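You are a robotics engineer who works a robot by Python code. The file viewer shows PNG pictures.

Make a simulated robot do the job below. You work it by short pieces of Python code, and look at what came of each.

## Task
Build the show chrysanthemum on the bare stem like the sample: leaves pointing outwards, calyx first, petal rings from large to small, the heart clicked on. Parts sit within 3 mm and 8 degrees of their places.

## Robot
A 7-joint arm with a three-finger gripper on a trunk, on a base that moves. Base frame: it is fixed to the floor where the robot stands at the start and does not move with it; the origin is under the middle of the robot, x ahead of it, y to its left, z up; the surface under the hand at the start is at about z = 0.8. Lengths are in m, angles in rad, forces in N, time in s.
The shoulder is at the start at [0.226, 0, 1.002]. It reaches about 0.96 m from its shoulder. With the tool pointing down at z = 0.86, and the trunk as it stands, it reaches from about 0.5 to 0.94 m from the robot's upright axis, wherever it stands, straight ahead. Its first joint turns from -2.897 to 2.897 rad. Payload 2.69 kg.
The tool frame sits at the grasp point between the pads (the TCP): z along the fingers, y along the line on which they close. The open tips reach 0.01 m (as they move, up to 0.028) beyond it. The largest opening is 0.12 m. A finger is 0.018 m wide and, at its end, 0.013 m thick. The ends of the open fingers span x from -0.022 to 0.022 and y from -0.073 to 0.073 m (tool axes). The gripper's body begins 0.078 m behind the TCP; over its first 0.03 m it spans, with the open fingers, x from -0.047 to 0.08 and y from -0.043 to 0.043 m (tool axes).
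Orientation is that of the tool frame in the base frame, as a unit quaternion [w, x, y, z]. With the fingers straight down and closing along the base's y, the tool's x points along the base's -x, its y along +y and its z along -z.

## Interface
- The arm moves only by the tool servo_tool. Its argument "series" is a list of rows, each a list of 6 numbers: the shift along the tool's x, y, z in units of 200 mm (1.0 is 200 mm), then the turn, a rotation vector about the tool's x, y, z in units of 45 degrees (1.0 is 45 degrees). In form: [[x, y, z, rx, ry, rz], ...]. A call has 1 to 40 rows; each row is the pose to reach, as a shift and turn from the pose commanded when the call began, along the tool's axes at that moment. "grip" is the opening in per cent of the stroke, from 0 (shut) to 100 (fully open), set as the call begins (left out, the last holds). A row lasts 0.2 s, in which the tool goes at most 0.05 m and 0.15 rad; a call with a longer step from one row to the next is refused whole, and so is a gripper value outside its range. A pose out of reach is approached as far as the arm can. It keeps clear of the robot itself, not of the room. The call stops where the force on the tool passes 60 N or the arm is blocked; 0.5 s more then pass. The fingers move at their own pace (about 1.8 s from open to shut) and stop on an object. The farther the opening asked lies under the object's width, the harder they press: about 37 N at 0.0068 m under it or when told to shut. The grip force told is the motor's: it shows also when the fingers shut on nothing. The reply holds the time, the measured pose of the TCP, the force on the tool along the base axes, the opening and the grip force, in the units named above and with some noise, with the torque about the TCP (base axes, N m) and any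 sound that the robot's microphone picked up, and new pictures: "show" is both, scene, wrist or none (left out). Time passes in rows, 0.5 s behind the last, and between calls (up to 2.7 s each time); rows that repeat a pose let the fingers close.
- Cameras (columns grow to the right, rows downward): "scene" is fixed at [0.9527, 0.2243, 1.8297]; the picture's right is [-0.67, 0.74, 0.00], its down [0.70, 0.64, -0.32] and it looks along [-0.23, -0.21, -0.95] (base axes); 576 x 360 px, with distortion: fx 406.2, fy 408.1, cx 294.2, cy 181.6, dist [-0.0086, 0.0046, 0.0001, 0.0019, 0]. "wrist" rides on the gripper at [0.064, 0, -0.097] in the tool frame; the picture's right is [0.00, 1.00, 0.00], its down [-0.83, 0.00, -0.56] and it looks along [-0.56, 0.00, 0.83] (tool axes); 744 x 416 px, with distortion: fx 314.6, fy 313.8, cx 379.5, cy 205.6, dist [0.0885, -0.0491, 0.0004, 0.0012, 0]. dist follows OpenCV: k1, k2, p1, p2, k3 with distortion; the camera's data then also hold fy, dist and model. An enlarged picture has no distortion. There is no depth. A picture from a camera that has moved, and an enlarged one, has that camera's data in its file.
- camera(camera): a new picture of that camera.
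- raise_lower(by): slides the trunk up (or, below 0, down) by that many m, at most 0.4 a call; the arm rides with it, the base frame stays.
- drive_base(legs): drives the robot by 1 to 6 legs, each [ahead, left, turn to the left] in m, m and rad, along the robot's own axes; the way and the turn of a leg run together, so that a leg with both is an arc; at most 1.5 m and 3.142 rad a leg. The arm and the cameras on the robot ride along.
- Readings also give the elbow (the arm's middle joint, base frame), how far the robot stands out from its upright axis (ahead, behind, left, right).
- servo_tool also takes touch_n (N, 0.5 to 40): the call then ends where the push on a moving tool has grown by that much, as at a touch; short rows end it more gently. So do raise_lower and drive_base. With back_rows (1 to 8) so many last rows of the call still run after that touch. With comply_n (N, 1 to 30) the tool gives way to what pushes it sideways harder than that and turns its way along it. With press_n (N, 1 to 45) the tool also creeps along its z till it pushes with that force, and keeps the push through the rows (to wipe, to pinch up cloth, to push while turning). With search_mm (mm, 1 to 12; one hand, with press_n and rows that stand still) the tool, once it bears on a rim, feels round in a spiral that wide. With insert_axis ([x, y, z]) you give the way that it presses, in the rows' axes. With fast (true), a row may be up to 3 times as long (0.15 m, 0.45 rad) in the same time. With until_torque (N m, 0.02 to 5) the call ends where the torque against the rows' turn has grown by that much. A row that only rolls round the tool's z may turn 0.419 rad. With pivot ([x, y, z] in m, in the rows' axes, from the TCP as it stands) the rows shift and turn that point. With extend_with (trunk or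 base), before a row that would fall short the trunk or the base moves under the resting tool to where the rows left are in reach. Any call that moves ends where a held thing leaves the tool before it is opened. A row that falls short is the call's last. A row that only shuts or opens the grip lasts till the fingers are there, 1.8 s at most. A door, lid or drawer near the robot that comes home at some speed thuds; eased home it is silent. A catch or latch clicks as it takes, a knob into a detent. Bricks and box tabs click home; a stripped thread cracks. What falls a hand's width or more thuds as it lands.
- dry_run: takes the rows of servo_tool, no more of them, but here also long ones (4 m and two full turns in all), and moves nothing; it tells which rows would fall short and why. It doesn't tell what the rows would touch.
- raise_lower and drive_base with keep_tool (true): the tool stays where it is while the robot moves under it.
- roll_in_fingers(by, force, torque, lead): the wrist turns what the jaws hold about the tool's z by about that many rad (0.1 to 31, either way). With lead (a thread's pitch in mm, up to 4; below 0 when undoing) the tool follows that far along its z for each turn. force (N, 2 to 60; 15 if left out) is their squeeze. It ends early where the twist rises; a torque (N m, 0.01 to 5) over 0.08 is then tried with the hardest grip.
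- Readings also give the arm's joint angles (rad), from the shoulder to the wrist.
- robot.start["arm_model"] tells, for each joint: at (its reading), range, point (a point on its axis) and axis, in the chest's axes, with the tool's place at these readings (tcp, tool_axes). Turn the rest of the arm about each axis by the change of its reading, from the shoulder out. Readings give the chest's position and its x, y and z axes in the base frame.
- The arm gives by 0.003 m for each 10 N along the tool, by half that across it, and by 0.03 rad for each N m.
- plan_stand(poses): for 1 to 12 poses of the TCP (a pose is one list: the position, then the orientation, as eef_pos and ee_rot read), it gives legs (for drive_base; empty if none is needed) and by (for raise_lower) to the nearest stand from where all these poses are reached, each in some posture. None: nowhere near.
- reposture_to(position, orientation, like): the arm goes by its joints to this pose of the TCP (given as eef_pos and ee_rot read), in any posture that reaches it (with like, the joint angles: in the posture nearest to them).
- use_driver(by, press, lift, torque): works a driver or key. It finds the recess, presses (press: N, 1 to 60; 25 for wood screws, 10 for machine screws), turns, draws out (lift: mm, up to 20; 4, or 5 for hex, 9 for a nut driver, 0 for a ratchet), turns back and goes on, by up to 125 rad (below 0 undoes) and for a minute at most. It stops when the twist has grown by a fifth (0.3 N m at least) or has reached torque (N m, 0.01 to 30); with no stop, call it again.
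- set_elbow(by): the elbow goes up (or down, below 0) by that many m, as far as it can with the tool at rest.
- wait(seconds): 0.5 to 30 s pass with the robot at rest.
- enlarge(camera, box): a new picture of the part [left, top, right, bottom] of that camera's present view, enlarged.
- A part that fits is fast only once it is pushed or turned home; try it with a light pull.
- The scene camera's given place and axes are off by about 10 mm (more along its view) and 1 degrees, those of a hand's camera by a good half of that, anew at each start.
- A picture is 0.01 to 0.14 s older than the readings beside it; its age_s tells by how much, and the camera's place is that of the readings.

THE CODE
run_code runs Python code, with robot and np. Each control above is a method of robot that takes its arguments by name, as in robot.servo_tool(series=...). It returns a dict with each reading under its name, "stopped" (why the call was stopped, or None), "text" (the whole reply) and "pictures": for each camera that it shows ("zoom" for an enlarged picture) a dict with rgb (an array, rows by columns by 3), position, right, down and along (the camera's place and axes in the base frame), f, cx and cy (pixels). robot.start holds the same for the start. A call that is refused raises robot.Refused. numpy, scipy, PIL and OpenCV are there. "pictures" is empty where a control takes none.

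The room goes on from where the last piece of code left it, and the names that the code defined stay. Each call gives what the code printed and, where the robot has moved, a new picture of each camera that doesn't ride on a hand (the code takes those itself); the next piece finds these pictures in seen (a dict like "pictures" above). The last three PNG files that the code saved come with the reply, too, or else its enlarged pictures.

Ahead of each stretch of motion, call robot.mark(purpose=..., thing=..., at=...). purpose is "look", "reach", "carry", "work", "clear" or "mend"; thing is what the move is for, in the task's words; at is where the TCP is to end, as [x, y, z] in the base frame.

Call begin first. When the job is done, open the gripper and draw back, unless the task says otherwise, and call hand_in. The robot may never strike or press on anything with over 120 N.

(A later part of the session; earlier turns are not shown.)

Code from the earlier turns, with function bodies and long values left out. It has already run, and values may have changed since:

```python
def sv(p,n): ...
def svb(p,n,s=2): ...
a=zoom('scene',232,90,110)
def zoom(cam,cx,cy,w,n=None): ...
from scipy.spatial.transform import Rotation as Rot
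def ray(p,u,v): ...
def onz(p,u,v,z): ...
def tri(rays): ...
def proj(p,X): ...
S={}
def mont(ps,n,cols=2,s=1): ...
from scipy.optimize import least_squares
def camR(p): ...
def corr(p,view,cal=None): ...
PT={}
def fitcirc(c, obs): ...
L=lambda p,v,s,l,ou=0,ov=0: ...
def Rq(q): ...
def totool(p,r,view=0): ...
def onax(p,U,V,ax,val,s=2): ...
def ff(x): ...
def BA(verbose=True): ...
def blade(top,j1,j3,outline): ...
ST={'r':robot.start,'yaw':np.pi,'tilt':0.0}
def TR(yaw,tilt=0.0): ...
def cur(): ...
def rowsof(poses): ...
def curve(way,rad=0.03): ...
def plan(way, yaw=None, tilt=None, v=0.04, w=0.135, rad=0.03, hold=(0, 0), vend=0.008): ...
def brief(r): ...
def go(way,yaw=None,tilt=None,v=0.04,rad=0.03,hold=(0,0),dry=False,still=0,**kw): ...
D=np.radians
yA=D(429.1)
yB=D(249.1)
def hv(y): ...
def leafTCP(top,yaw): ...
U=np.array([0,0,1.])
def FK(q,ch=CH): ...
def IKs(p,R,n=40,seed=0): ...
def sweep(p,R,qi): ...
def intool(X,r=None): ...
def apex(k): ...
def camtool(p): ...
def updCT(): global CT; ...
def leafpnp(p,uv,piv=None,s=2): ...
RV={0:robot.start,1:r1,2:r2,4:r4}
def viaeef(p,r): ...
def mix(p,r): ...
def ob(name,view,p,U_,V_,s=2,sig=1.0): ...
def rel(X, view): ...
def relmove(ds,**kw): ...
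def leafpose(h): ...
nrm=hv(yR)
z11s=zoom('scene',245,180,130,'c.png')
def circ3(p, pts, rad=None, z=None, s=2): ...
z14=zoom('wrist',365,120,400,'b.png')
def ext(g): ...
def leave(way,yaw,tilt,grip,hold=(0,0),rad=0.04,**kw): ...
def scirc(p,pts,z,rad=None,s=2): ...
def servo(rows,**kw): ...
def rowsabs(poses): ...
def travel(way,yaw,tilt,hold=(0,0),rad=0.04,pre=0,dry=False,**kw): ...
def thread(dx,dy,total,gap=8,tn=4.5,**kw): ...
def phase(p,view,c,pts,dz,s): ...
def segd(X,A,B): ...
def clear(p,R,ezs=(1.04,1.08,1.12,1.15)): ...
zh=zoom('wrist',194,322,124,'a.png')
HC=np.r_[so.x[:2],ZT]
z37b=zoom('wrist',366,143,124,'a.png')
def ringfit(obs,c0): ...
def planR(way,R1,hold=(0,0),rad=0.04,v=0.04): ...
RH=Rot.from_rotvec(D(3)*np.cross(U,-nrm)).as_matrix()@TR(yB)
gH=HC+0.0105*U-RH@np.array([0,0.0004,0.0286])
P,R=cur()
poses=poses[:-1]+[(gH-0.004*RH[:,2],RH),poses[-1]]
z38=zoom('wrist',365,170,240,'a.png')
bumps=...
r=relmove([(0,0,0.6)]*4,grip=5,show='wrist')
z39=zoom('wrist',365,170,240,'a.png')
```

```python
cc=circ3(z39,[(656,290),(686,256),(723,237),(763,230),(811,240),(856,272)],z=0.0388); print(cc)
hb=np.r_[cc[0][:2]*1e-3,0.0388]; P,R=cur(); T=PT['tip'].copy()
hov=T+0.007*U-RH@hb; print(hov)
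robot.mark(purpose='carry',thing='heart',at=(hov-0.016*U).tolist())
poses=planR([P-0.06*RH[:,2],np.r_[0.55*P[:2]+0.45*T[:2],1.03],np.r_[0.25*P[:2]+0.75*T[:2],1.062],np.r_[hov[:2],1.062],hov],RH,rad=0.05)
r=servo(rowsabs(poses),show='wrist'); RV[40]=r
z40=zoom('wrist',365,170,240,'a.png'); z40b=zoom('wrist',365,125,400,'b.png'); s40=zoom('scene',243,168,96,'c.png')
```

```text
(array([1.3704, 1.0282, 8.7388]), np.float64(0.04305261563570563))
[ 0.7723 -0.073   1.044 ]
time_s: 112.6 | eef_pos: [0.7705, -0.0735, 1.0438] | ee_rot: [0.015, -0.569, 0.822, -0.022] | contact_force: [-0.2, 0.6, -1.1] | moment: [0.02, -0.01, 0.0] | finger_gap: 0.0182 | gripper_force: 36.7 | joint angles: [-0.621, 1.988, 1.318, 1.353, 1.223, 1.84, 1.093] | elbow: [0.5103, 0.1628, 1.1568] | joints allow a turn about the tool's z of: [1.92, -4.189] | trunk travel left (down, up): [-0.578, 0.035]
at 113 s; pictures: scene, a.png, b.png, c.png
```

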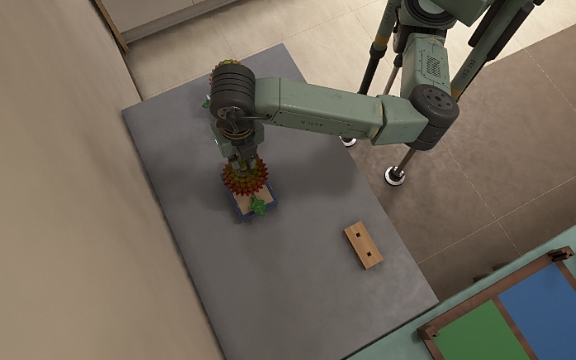

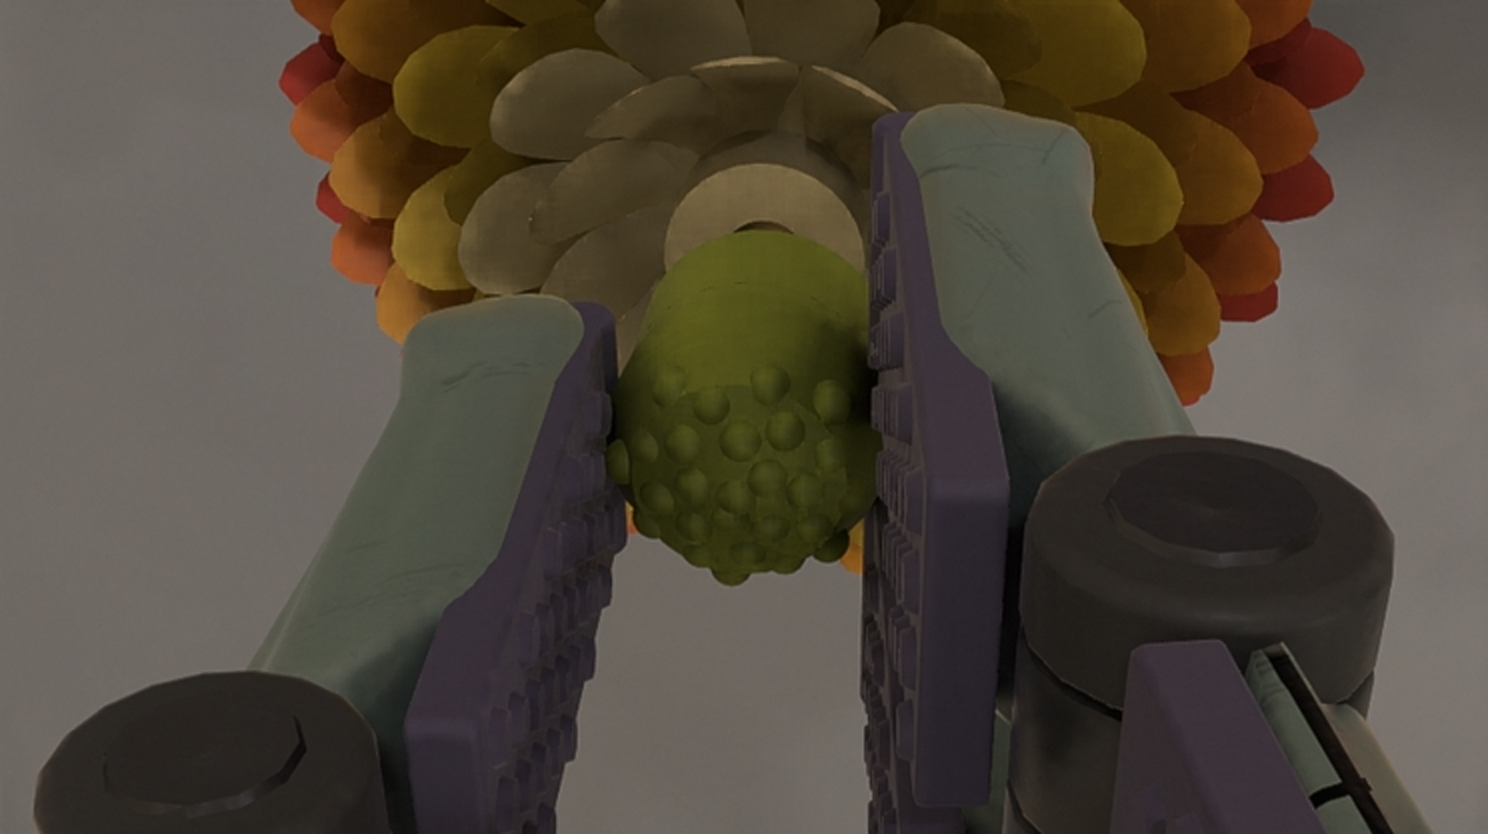

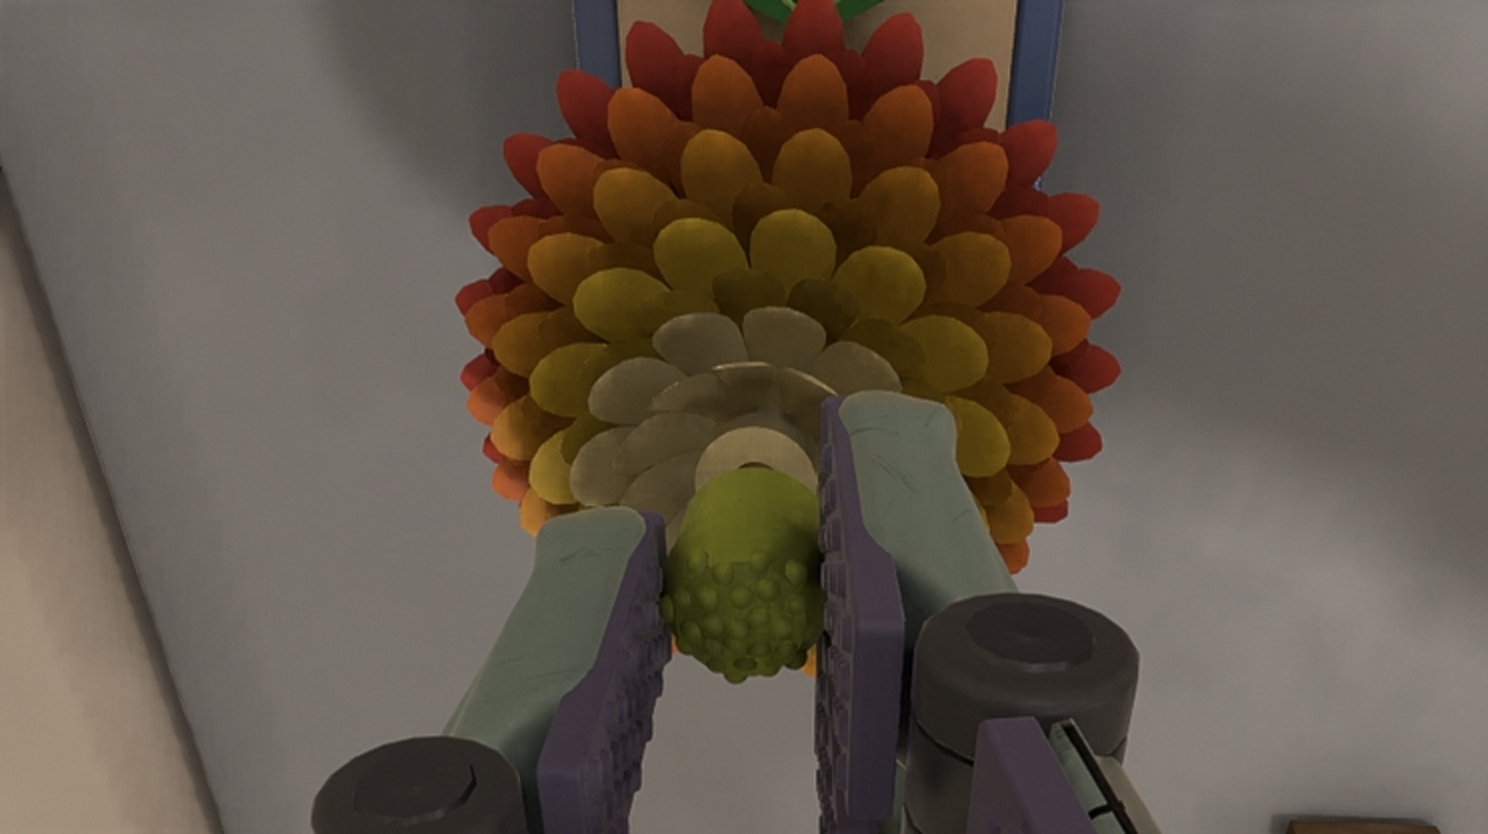

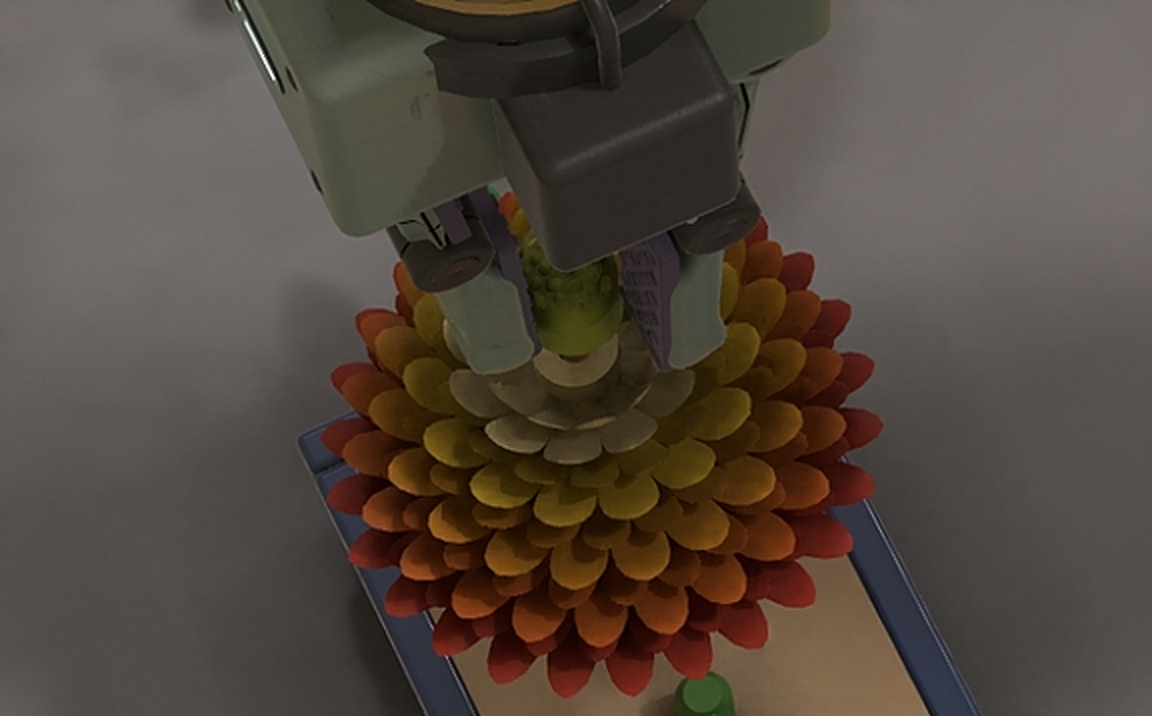

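```python
def hcirc(pc,pts,z):
    X=np.array([onax(pc,u,v,2,z)[:2] for u,v in pts])
    return least_squares(lambda x:np.linalg.norm(X-x[:2],axis=1)-x[2],np.r_[T[:2],0.008],x_scale=1e-3).x
def hcircr(pc,pts,z,rad):
    X=np.array([onax(pc,u,v,2,z)[:2] for u,v in pts])
    return least_squares(lambda x:np.linalg.norm(X-x[:2],axis=1)-rad,T[:2],x_scale=1e-3).x
P,R=cur(); pc=corr(mix(z40,RV[40]),None); zb=(P+R@hb)[2]; print(zb)
hp=hcirc(pc,[(665,256),(680,210),(720,173),(763,163),(810,174),(848,207),(863,250)],0.9888)
hh=hcircr(pc,[(656,290),(686,256),(723,237),(763,230),(811,240),(856,272)],zb,0.0089)
print(hp,hh,'wrist',(hp[:2]-0.00035*nrm[:2]-hh)*1e3)
hs=hcircr(corr(s40,'S'),[(543,345),(557,353),(573,356),(596,350),(613,335),(621,315)],zb,0.0089); print('scene',(T[:2]-hs)*1e3)
print('reading',(T-P-R@hb)*1e3)
```

```text
1.0050007929732931
[ 0.7725 -0.0748  0.0079] [ 0.7711 -0.0744] wrist [ 1.0541 -0.2868]
scene [ 1.1227 -0.2324]
reading [ 1.7885  0.5474 -6.7974]
at 113 s; pictures: none, as the robot has not moved
```

```python
r=relmove([(0.7,-0.15,-1.5),(1.1,-0.2,-4)]+[(1.1,-0.2,-z) for z in (6.5,8.5,10.5,12,13.5,15,16)],touch_n=5,show='wrist'); RV[41]=r
P,R=cur(); print((P+R@hb-T)*1e3)
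z41=zoom('wrist',365,170,240,'a.png'); s41=zoom('scene',243,168,96,'c.png')
```

```text
time_s: 114.5 | eef_pos: [0.7736, -0.0735, 1.0296] | ee_rot: [0.016, -0.569, 0.822, -0.022] | contact_force: [0.1, 0.1, 3.5] | moment: [0.01, 0.01, -0.01] | finger_gap: 0.0182 | gripper_force: 36.5 | joint angles: [-0.63, 1.969, 1.328, 1.381, 1.236, 1.817, 1.084] | elbow: [0.5115, 0.1686, 1.1506] | joints allow a turn about the tool's z of: [1.92, -4.189] | trunk travel left (down, up): [-0.578, 0.035]
[ 1.3754 -0.5032 -7.4036]
at 115 s; pictures: scene, a.png, c.png
```

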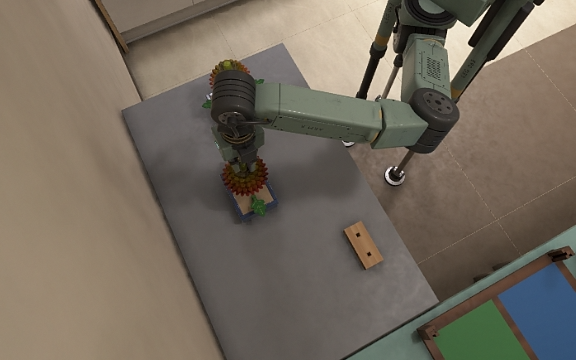

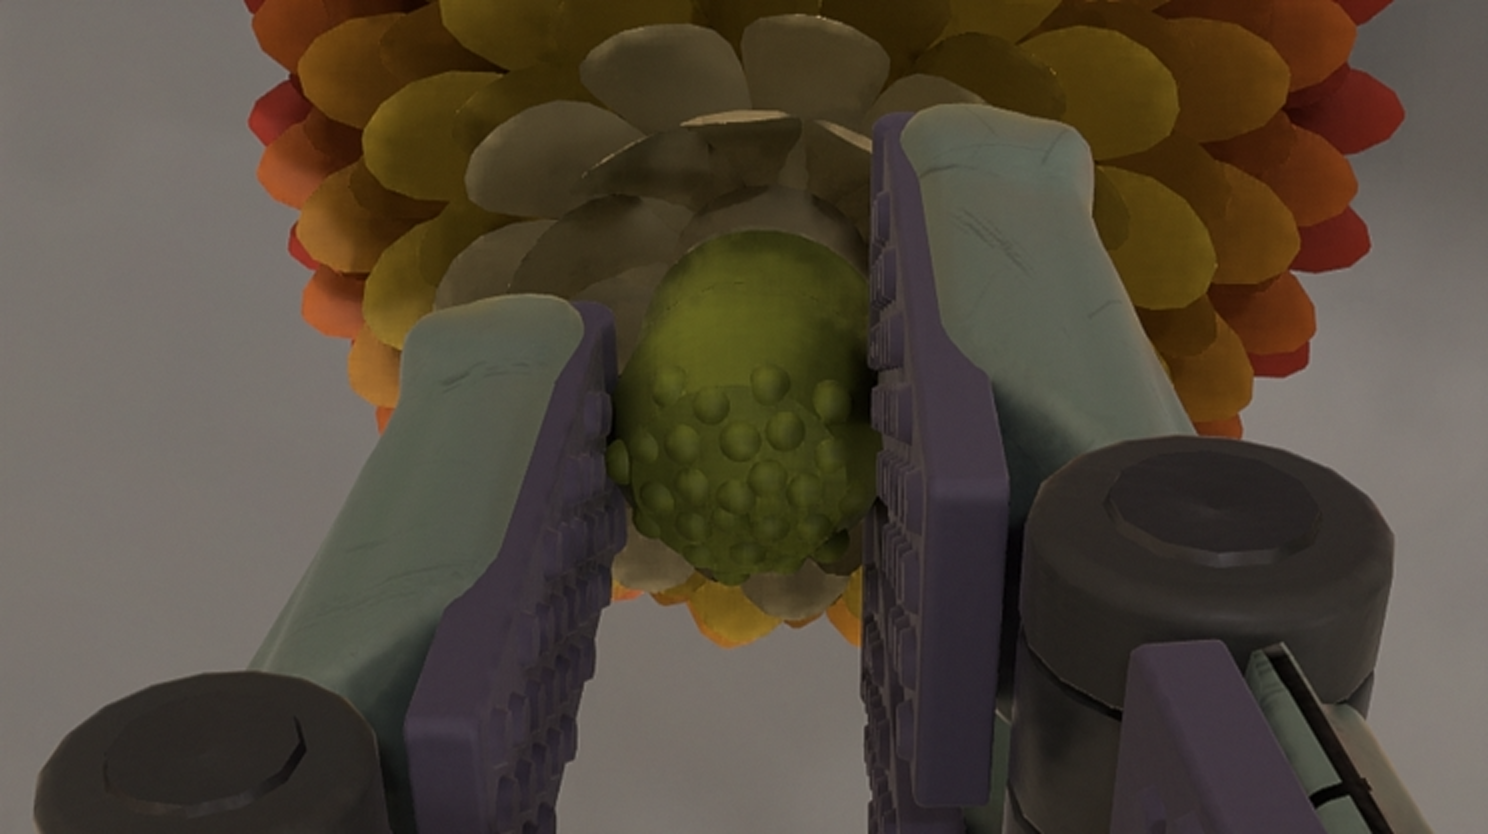

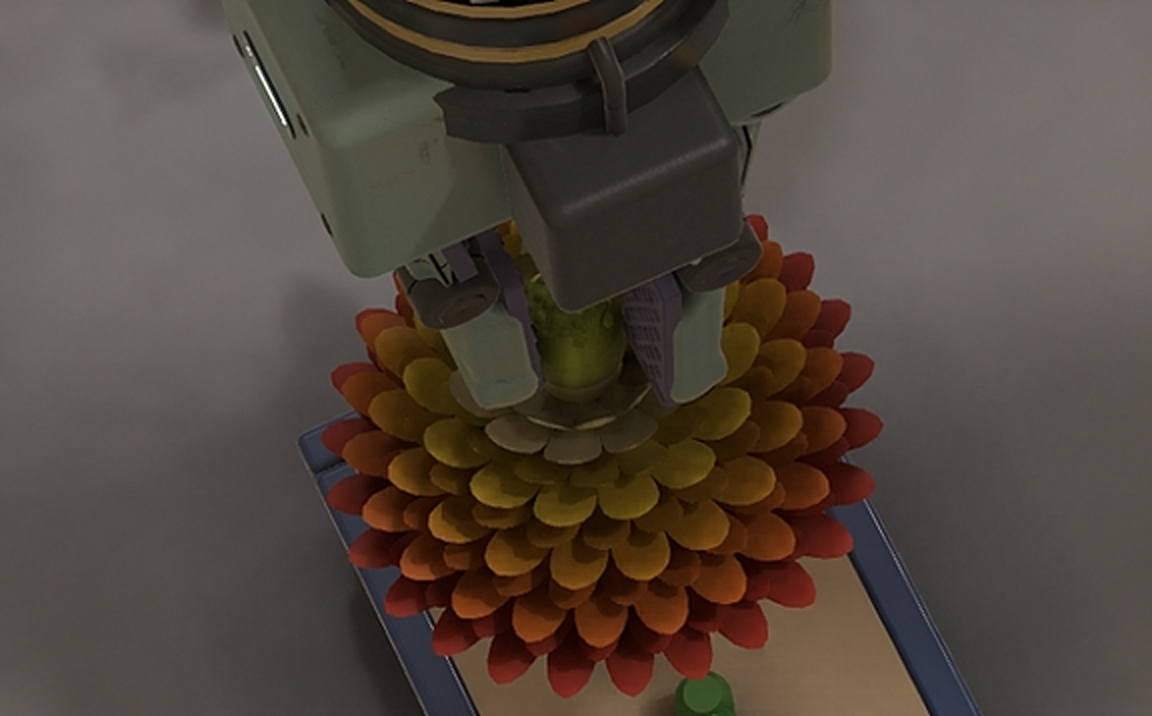

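```python
P,R=cur(); robot.mark(purpose='work',thing='heart',at=(P-0.0015*U).tolist())
r=relmove([(0,0,-z) for z in (1,2,3,4,4.7)],touch_n=16,show='wrist'); RV[42]=r
print(r['text']); P,R=cur(); print((P+R@hb-T)*1e3)
z42=zoom('wrist',365,170,240,'a.png'); s42=zoom('scene',243,168,96,'c.png')
```

```text
time_s: 115.7 | eef_pos: [0.7723, -0.0739, 1.0293] | ee_rot: [0.018, -0.568, 0.823, -0.024] | contact_force: [1.1, -1.2, 10.8] | moment: [0.03, 0.01, 0.0] | finger_gap: 0.0182 | gripper_force: 36.8 | joint angles: [-0.632, 1.965, 1.33, 1.386, 1.239, 1.813, 1.082] | elbow: [0.5148, 0.1663, 1.1464] | joints allow a turn about the tool's z of: [1.92, -4.189] | trunk travel left (down, up): [-0.578, 0.035] | heard: snap
time_s: 115.7
eef_pos: [0.7723, -0.0739, 1.0293]
ee_rot: [0.018, -0.568, 0.823, -0.024]
contact_force: [1.1, -1.2, 10.8]
moment: [0.03, 0.01, 0.0]
finger_gap: 0.0182
gripper_force: 36.8
joint angles: [-0.632, 1.965, 1.33, 1.386, 1.239, 1.813, 1.082]
elbow: [0.5148, 0.1663, 1.1464]
joints allow a turn about the tool's z of: [1.92, -4.189]
trunk travel left (down, up): [-0.578, 0.035]
robot x, y, heading: [0.0038, 0.0001, 0.001]
stands out: [0.816, 0.306, 0.306, 0.306]
chest position: [0.1254, 0.001, 1.0019]
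chest axes: [[1.0, -0.0001, 0.0009], [0.0001, 1.0, 0.0], [-0.0009, 0.0, 1.0]]
heard: snap
[ 0.2871 -0.9413 -7.6985]
at 116 s; pictures: scene, a.png, c.png
```

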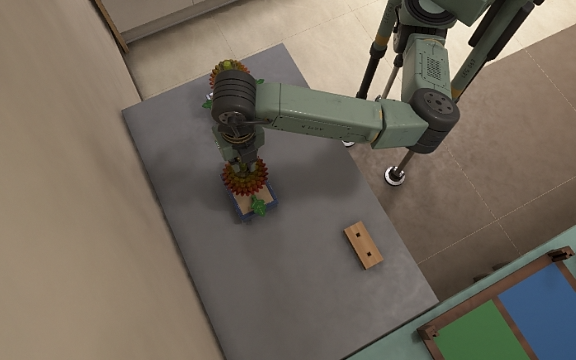

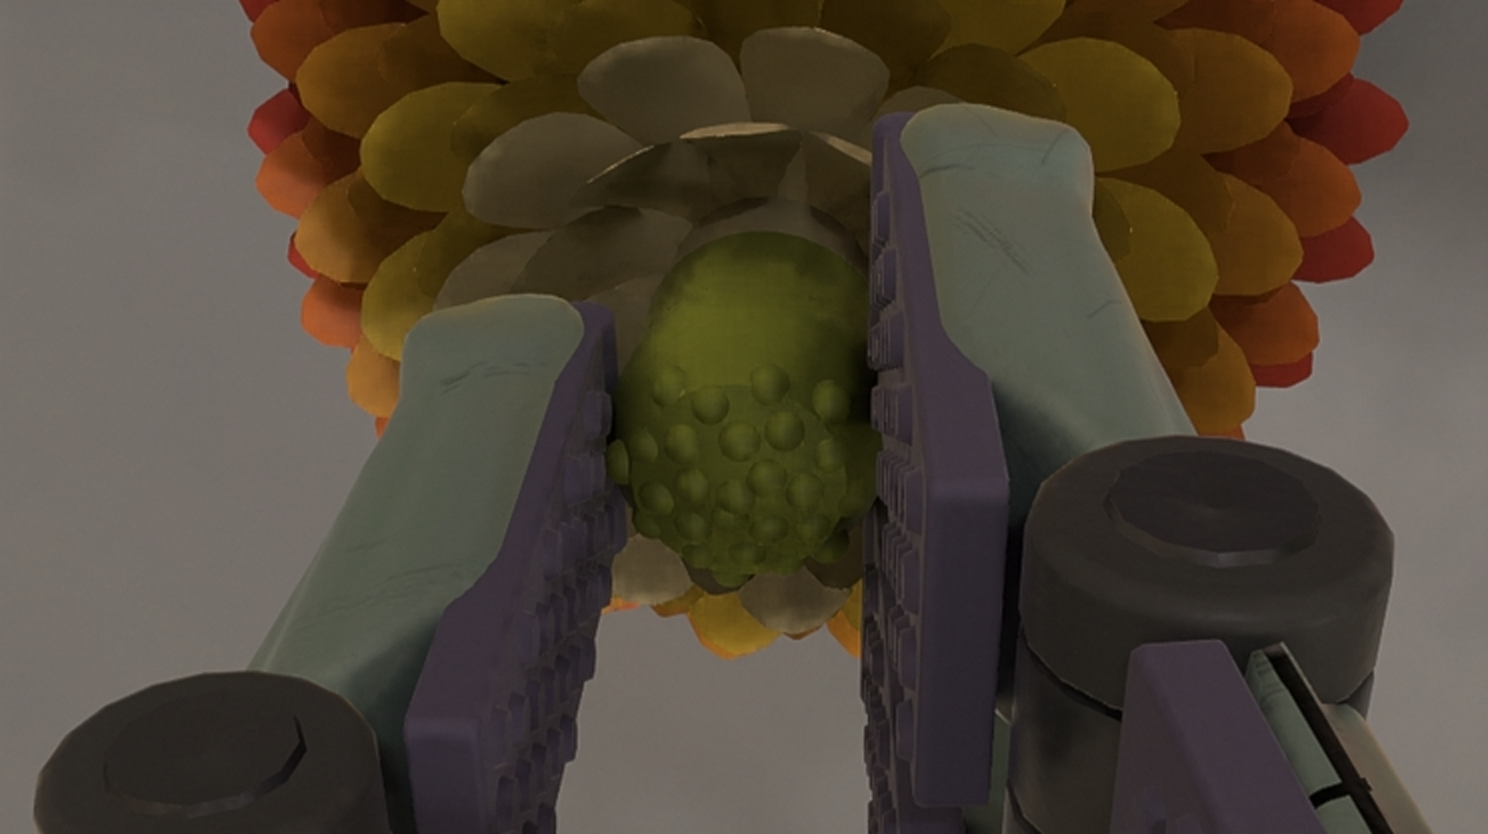

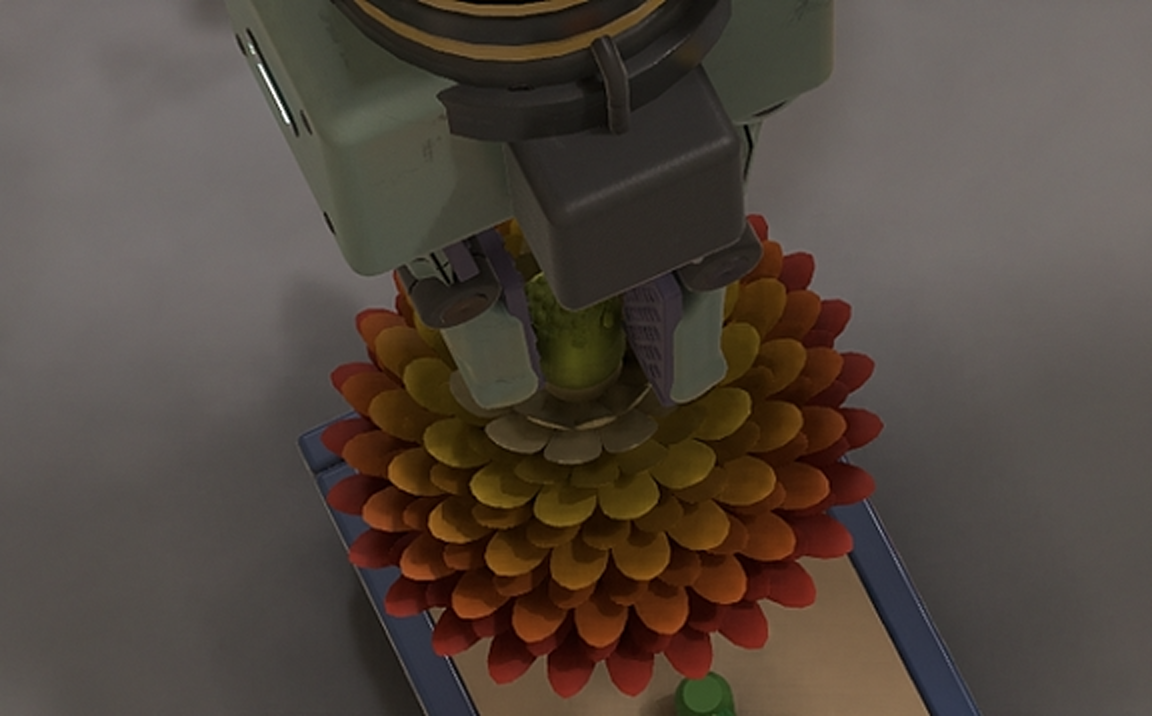

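```python
P,R=cur(); robot.mark(purpose='work',thing='heart',at=(P+0.0005*U).tolist())
r=relmove([(0,0,z) for z in (2,4,5.6,6.6,6.6,6.6)],show='wrist'); RV[43]=r
P,R=cur(); print((P+R@hb-T)*1e3)
z43=zoom('wrist',365,170,240,'a.png')
```

```text
time_s: 117.0 | eef_pos: [0.7725, -0.0739, 1.0293] | ee_rot: [0.016, -0.569, 0.822, -0.021] | contact_force: [-0.6, 0.5, -1.9] | mean force: [-0.86, -0.63, -2.76] | moment: [0.02, -0.04, -0.01] | finger_gap: 0.0182 | gripper_force: 37.3 | joint angles: [-0.63, 1.969, 1.33, 1.384, 1.236, 1.817, 1.082] | elbow: [0.5104, 0.1677, 1.1482] | joints allow a turn about the tool's z of: [1.92, -4.189] | trunk travel left (down, up): [-0.578, 0.035]
[ 0.2313 -0.8394 -7.7068]
at 117 s; pictures: scene, a.png
```

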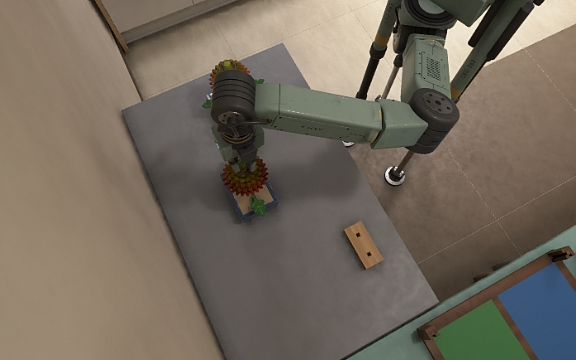

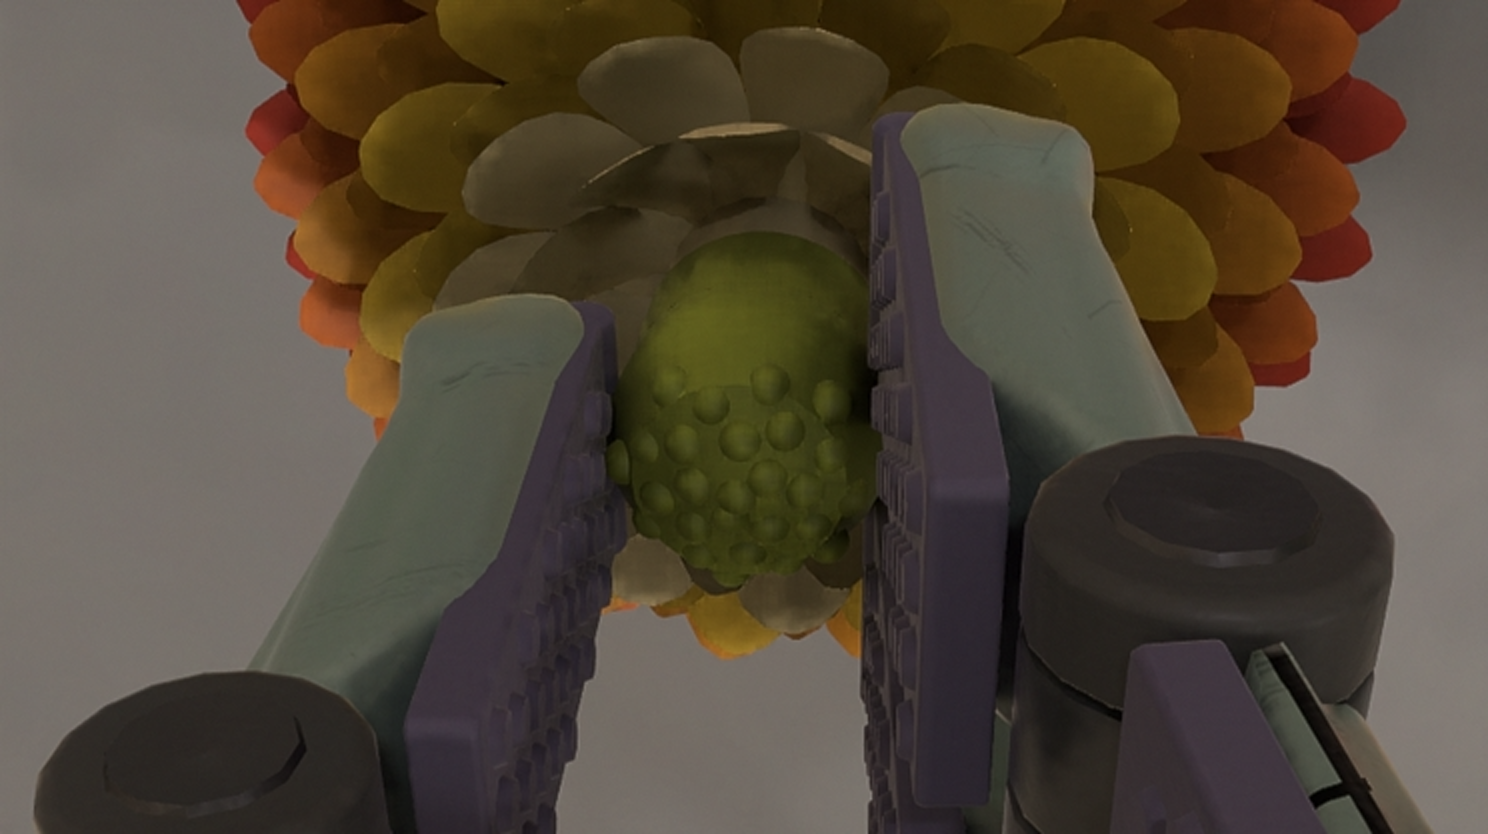

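```python
P,R=cur(); E=np.array([0.66,-0.11,1.12])
robot.mark(purpose='clear',thing='heart',at=E.tolist())
poses=planR([P+0.07*U,E],TR(yB),hold=(0.03,0),rad=0.035)
pre=rowsof([(P-0.001*U,R)]*4)
r=servo(pre+rowsabs(poses),grip=60,show='wrist'); RV[44]=r
svb(r['pictures']['wrist'],'a.png'); z44=zoom('wrist',220,150,400,'b.png'); s44=zoom('scene',248,185,130,'c.png')
```

```text
time_s: 119.9 | eef_pos: [0.6594, -0.111, 1.1191] | ee_rot: [0.0, -0.567, 0.824, 0.002] | contact_force: [-0.4, -0.3, 0.5] | moment: [-0.02, 0.05, -0.01] | finger_gap: 0.072 | gripper_force: 0.2 | joint angles: [-0.675, 2.119, 1.148, 1.52, 0.997, 1.96, 0.857] | elbow: [0.483, 0.1617, 1.201] | joints allow a turn about the tool's z of: [2.094, -3.84] | trunk travel left (down, up): [-0.578, 0.035]
at 120 s; pictures: scene, a.png, b.png, c.png
```

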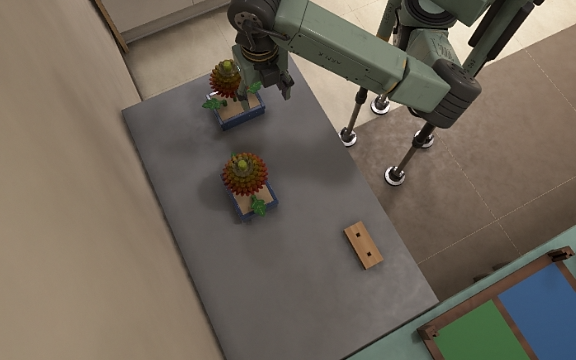

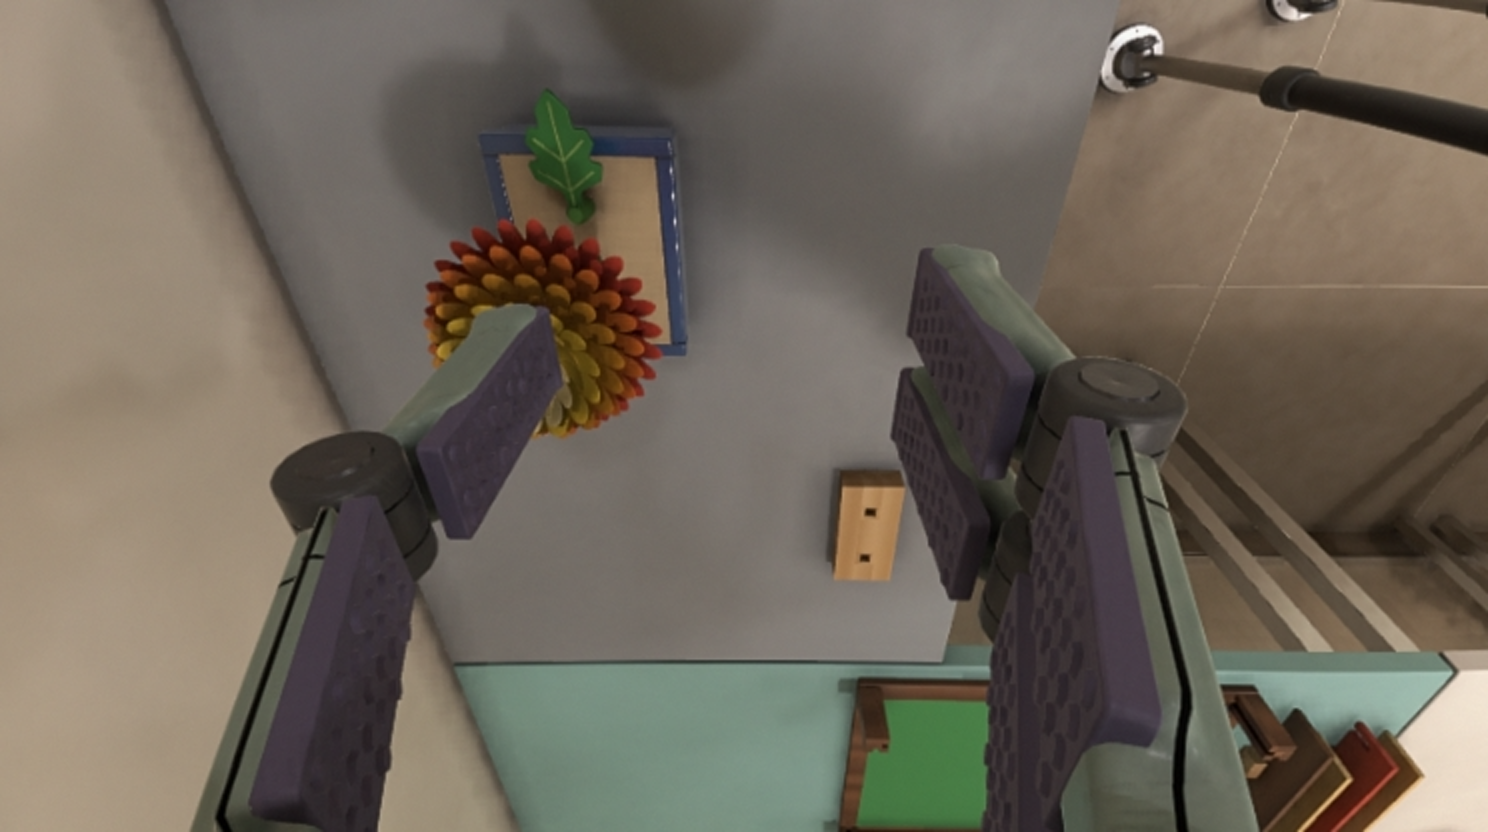

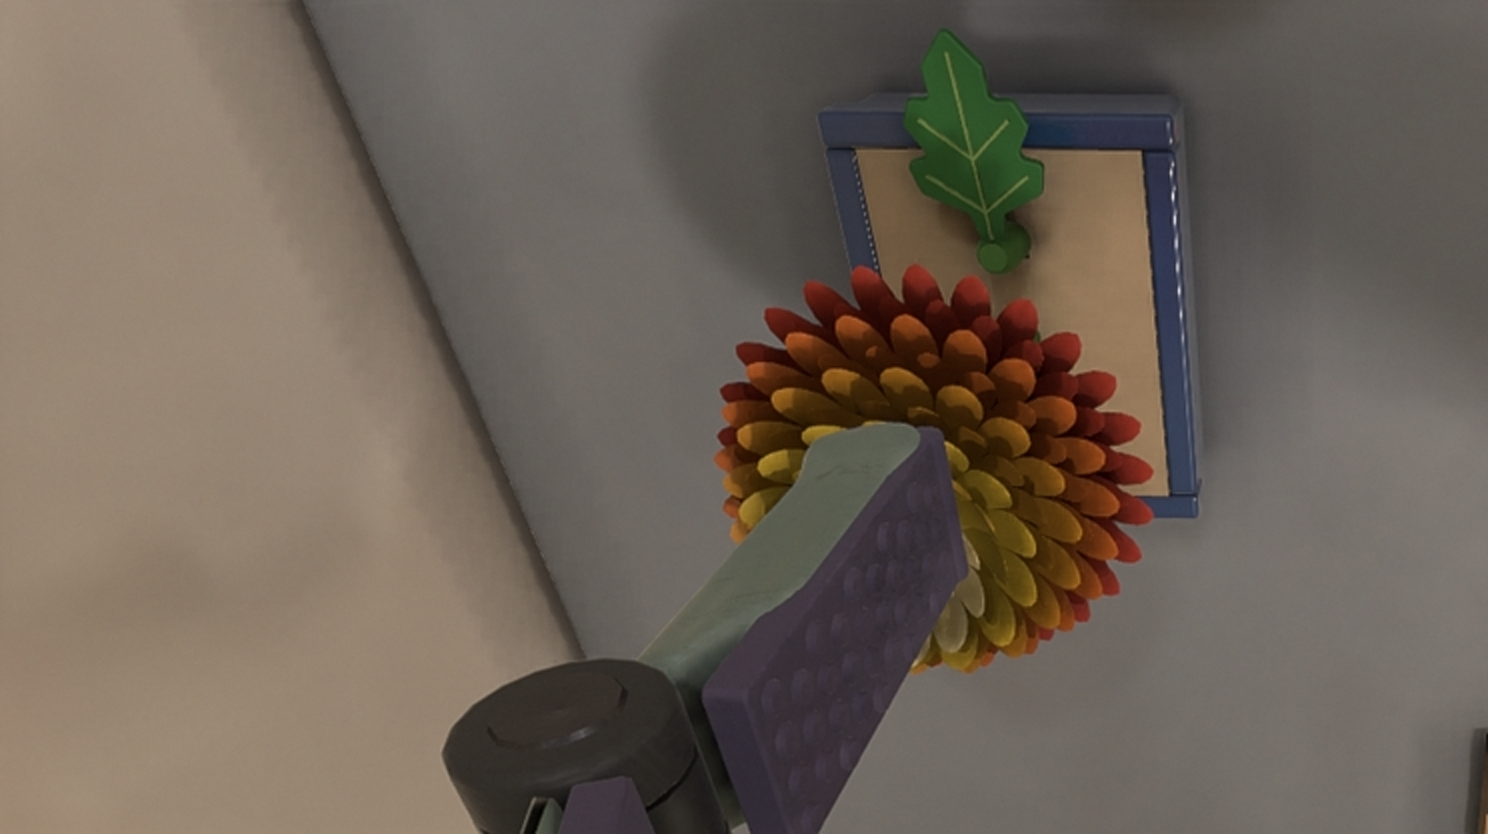

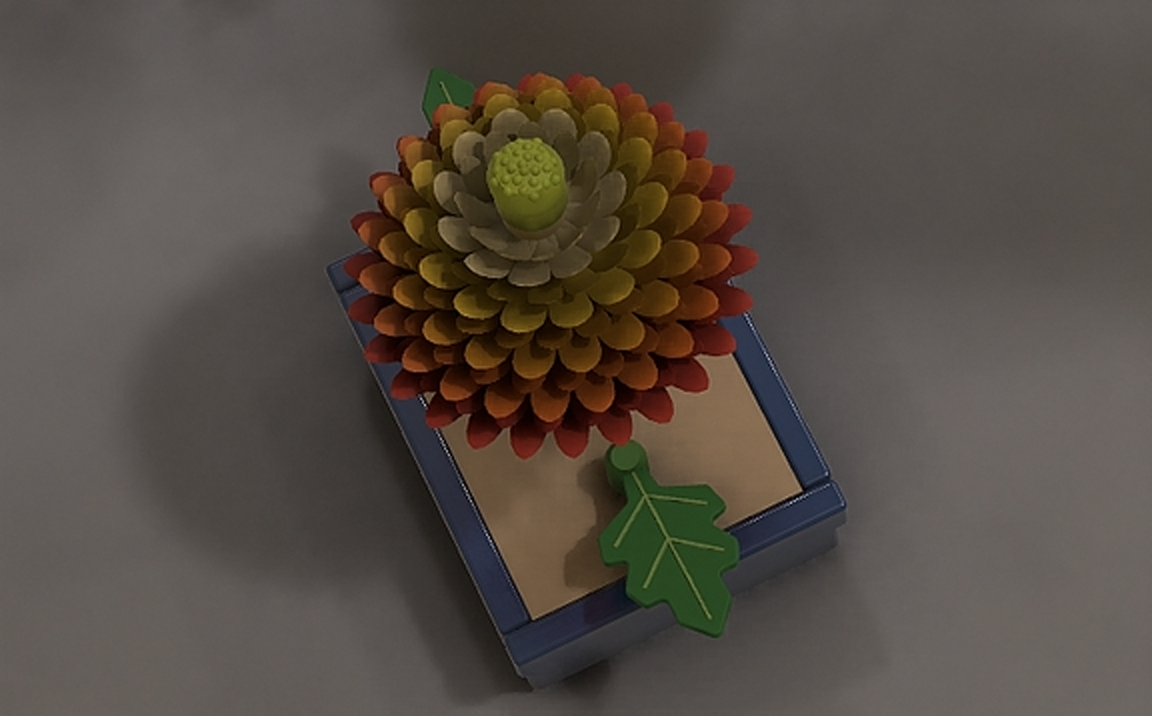

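```python
for n,uv in {'Btop':(993,258),'Bj1':(986,211),'Bj3':(946,53),'s2':(856,149),'s1':(1142,151),'s4':(1168,496)}.items(): ob(n,44,z44,*uv,sig=1.3)
ob('Bj3','S',s44,441,82); ob('Btop',14,z14,769,119); ob('Btop',15,RV[15]['pictures']['wrist'],742,124); ob('Bj1','S',z11s,537,268)
BA(False)
hA=np.mean([PT['hA%d'%i] for i in (1,2,3,4)],0); hB=np.mean([PT['hB%d'%i] for i in (1,2,3,4)],0)
F=lambda y:np.stack([hv(y),np.cross(U,hv(y)),U])
for k in ['Btop','Bj1','Bj3']: print(k,F(yB)@(PT[k]-hB)*1e3)
d=PT['Bj3']-PT['Bj1']; print('B slope',np.degrees(np.arctan2(d[2],np.hypot(*d[:2]))))
d=PT['sl_j3']-PT['sl_j1']; print('sample slope',np.degrees(np.arctan2(d[2],np.hypot(*d[:2]))),(PT['sl_j1'][2]-hB[2])*1e3,(PT['sl_j3'][2]-hB[2])*1e3)
ps=corr(s44,'S')
for k,uv in [('Btop',(625,457)),('Bj1',(645,495)),('Bj3',(710,619))]: print('A',F(yA)@(onax(ps,*uv,2,PT[k][2])-hA)*1e3)
print('heart top',(onax(ps,525,166,2,1.011)-PT['tip'])*1e3)
print('pot',(onax(ps,533,620,2,hA[2])-PT['s3'])*1e3,(onax(ps,803,490,2,hA[2])-PT['s4'])*1e3)
a2=zoom('scene',232,90,110); l2=zoom('scene',358,246,96); mont([a,a2,S['leaves'],l2],'a.png')
```

```text
S [-0.0039 -0.0045  0.0103  0.0149  0.0188 -0.0022] 
W [ 0.0067 -0.0012  0.0049  0.0012 -0.0019 -0.0061] +- [0.0002 0.0005 0.0006 0.0009 0.0008 0.0008] cost 60.1
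Btop [ 2.0975 -0.0887 23.0932]
Bj1 [14.8893  0.0495 22.9271]
Bj3 [58.0106  0.3946 35.6697]
B slope 16.462253822390167
sample slope 17.580081743400548 24.93882332332753 38.09281275045895
A [ 2.4663 -0.1916 23.0633]
A [14.868   0.0901 22.8972]
A [58.2072  0.0629 35.6398]
heart top [-0.1226  0.4025 12.8034]
pot [-0.0345  0.0818 -0.0141] [-0.2899  0.1108  0.0982]
a.png cell 576 358
at 120 s; pictures: a.png
```

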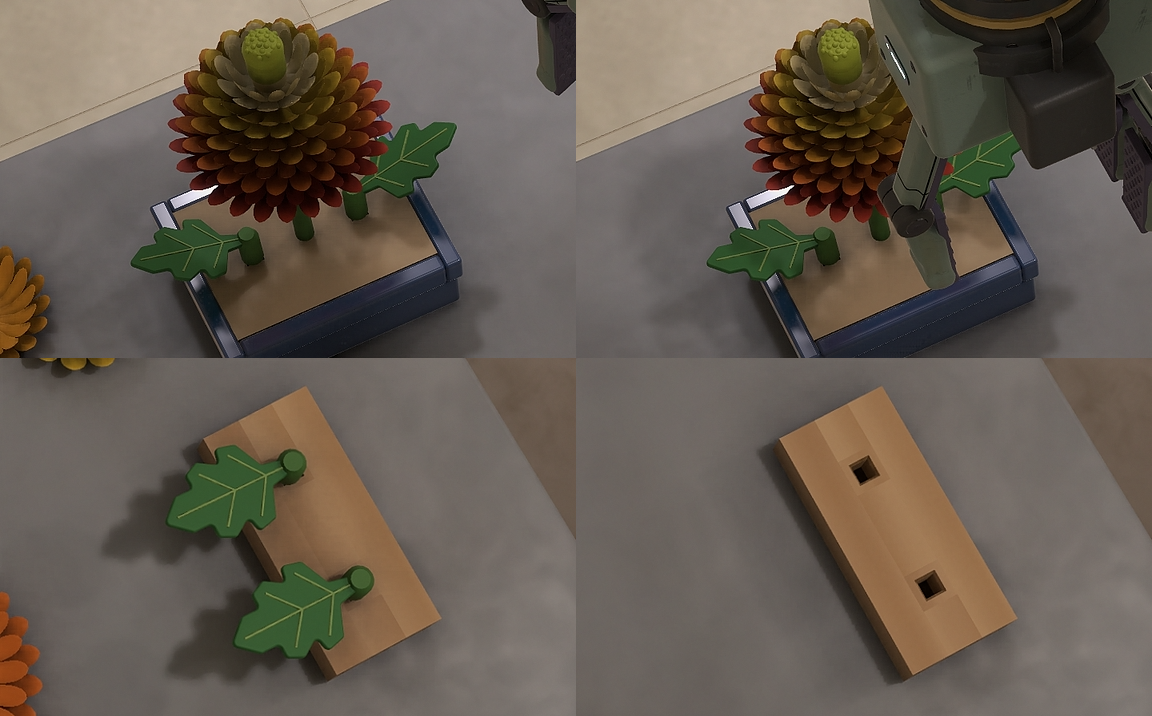

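Request:
hand_in()

```text
Handed in.
```

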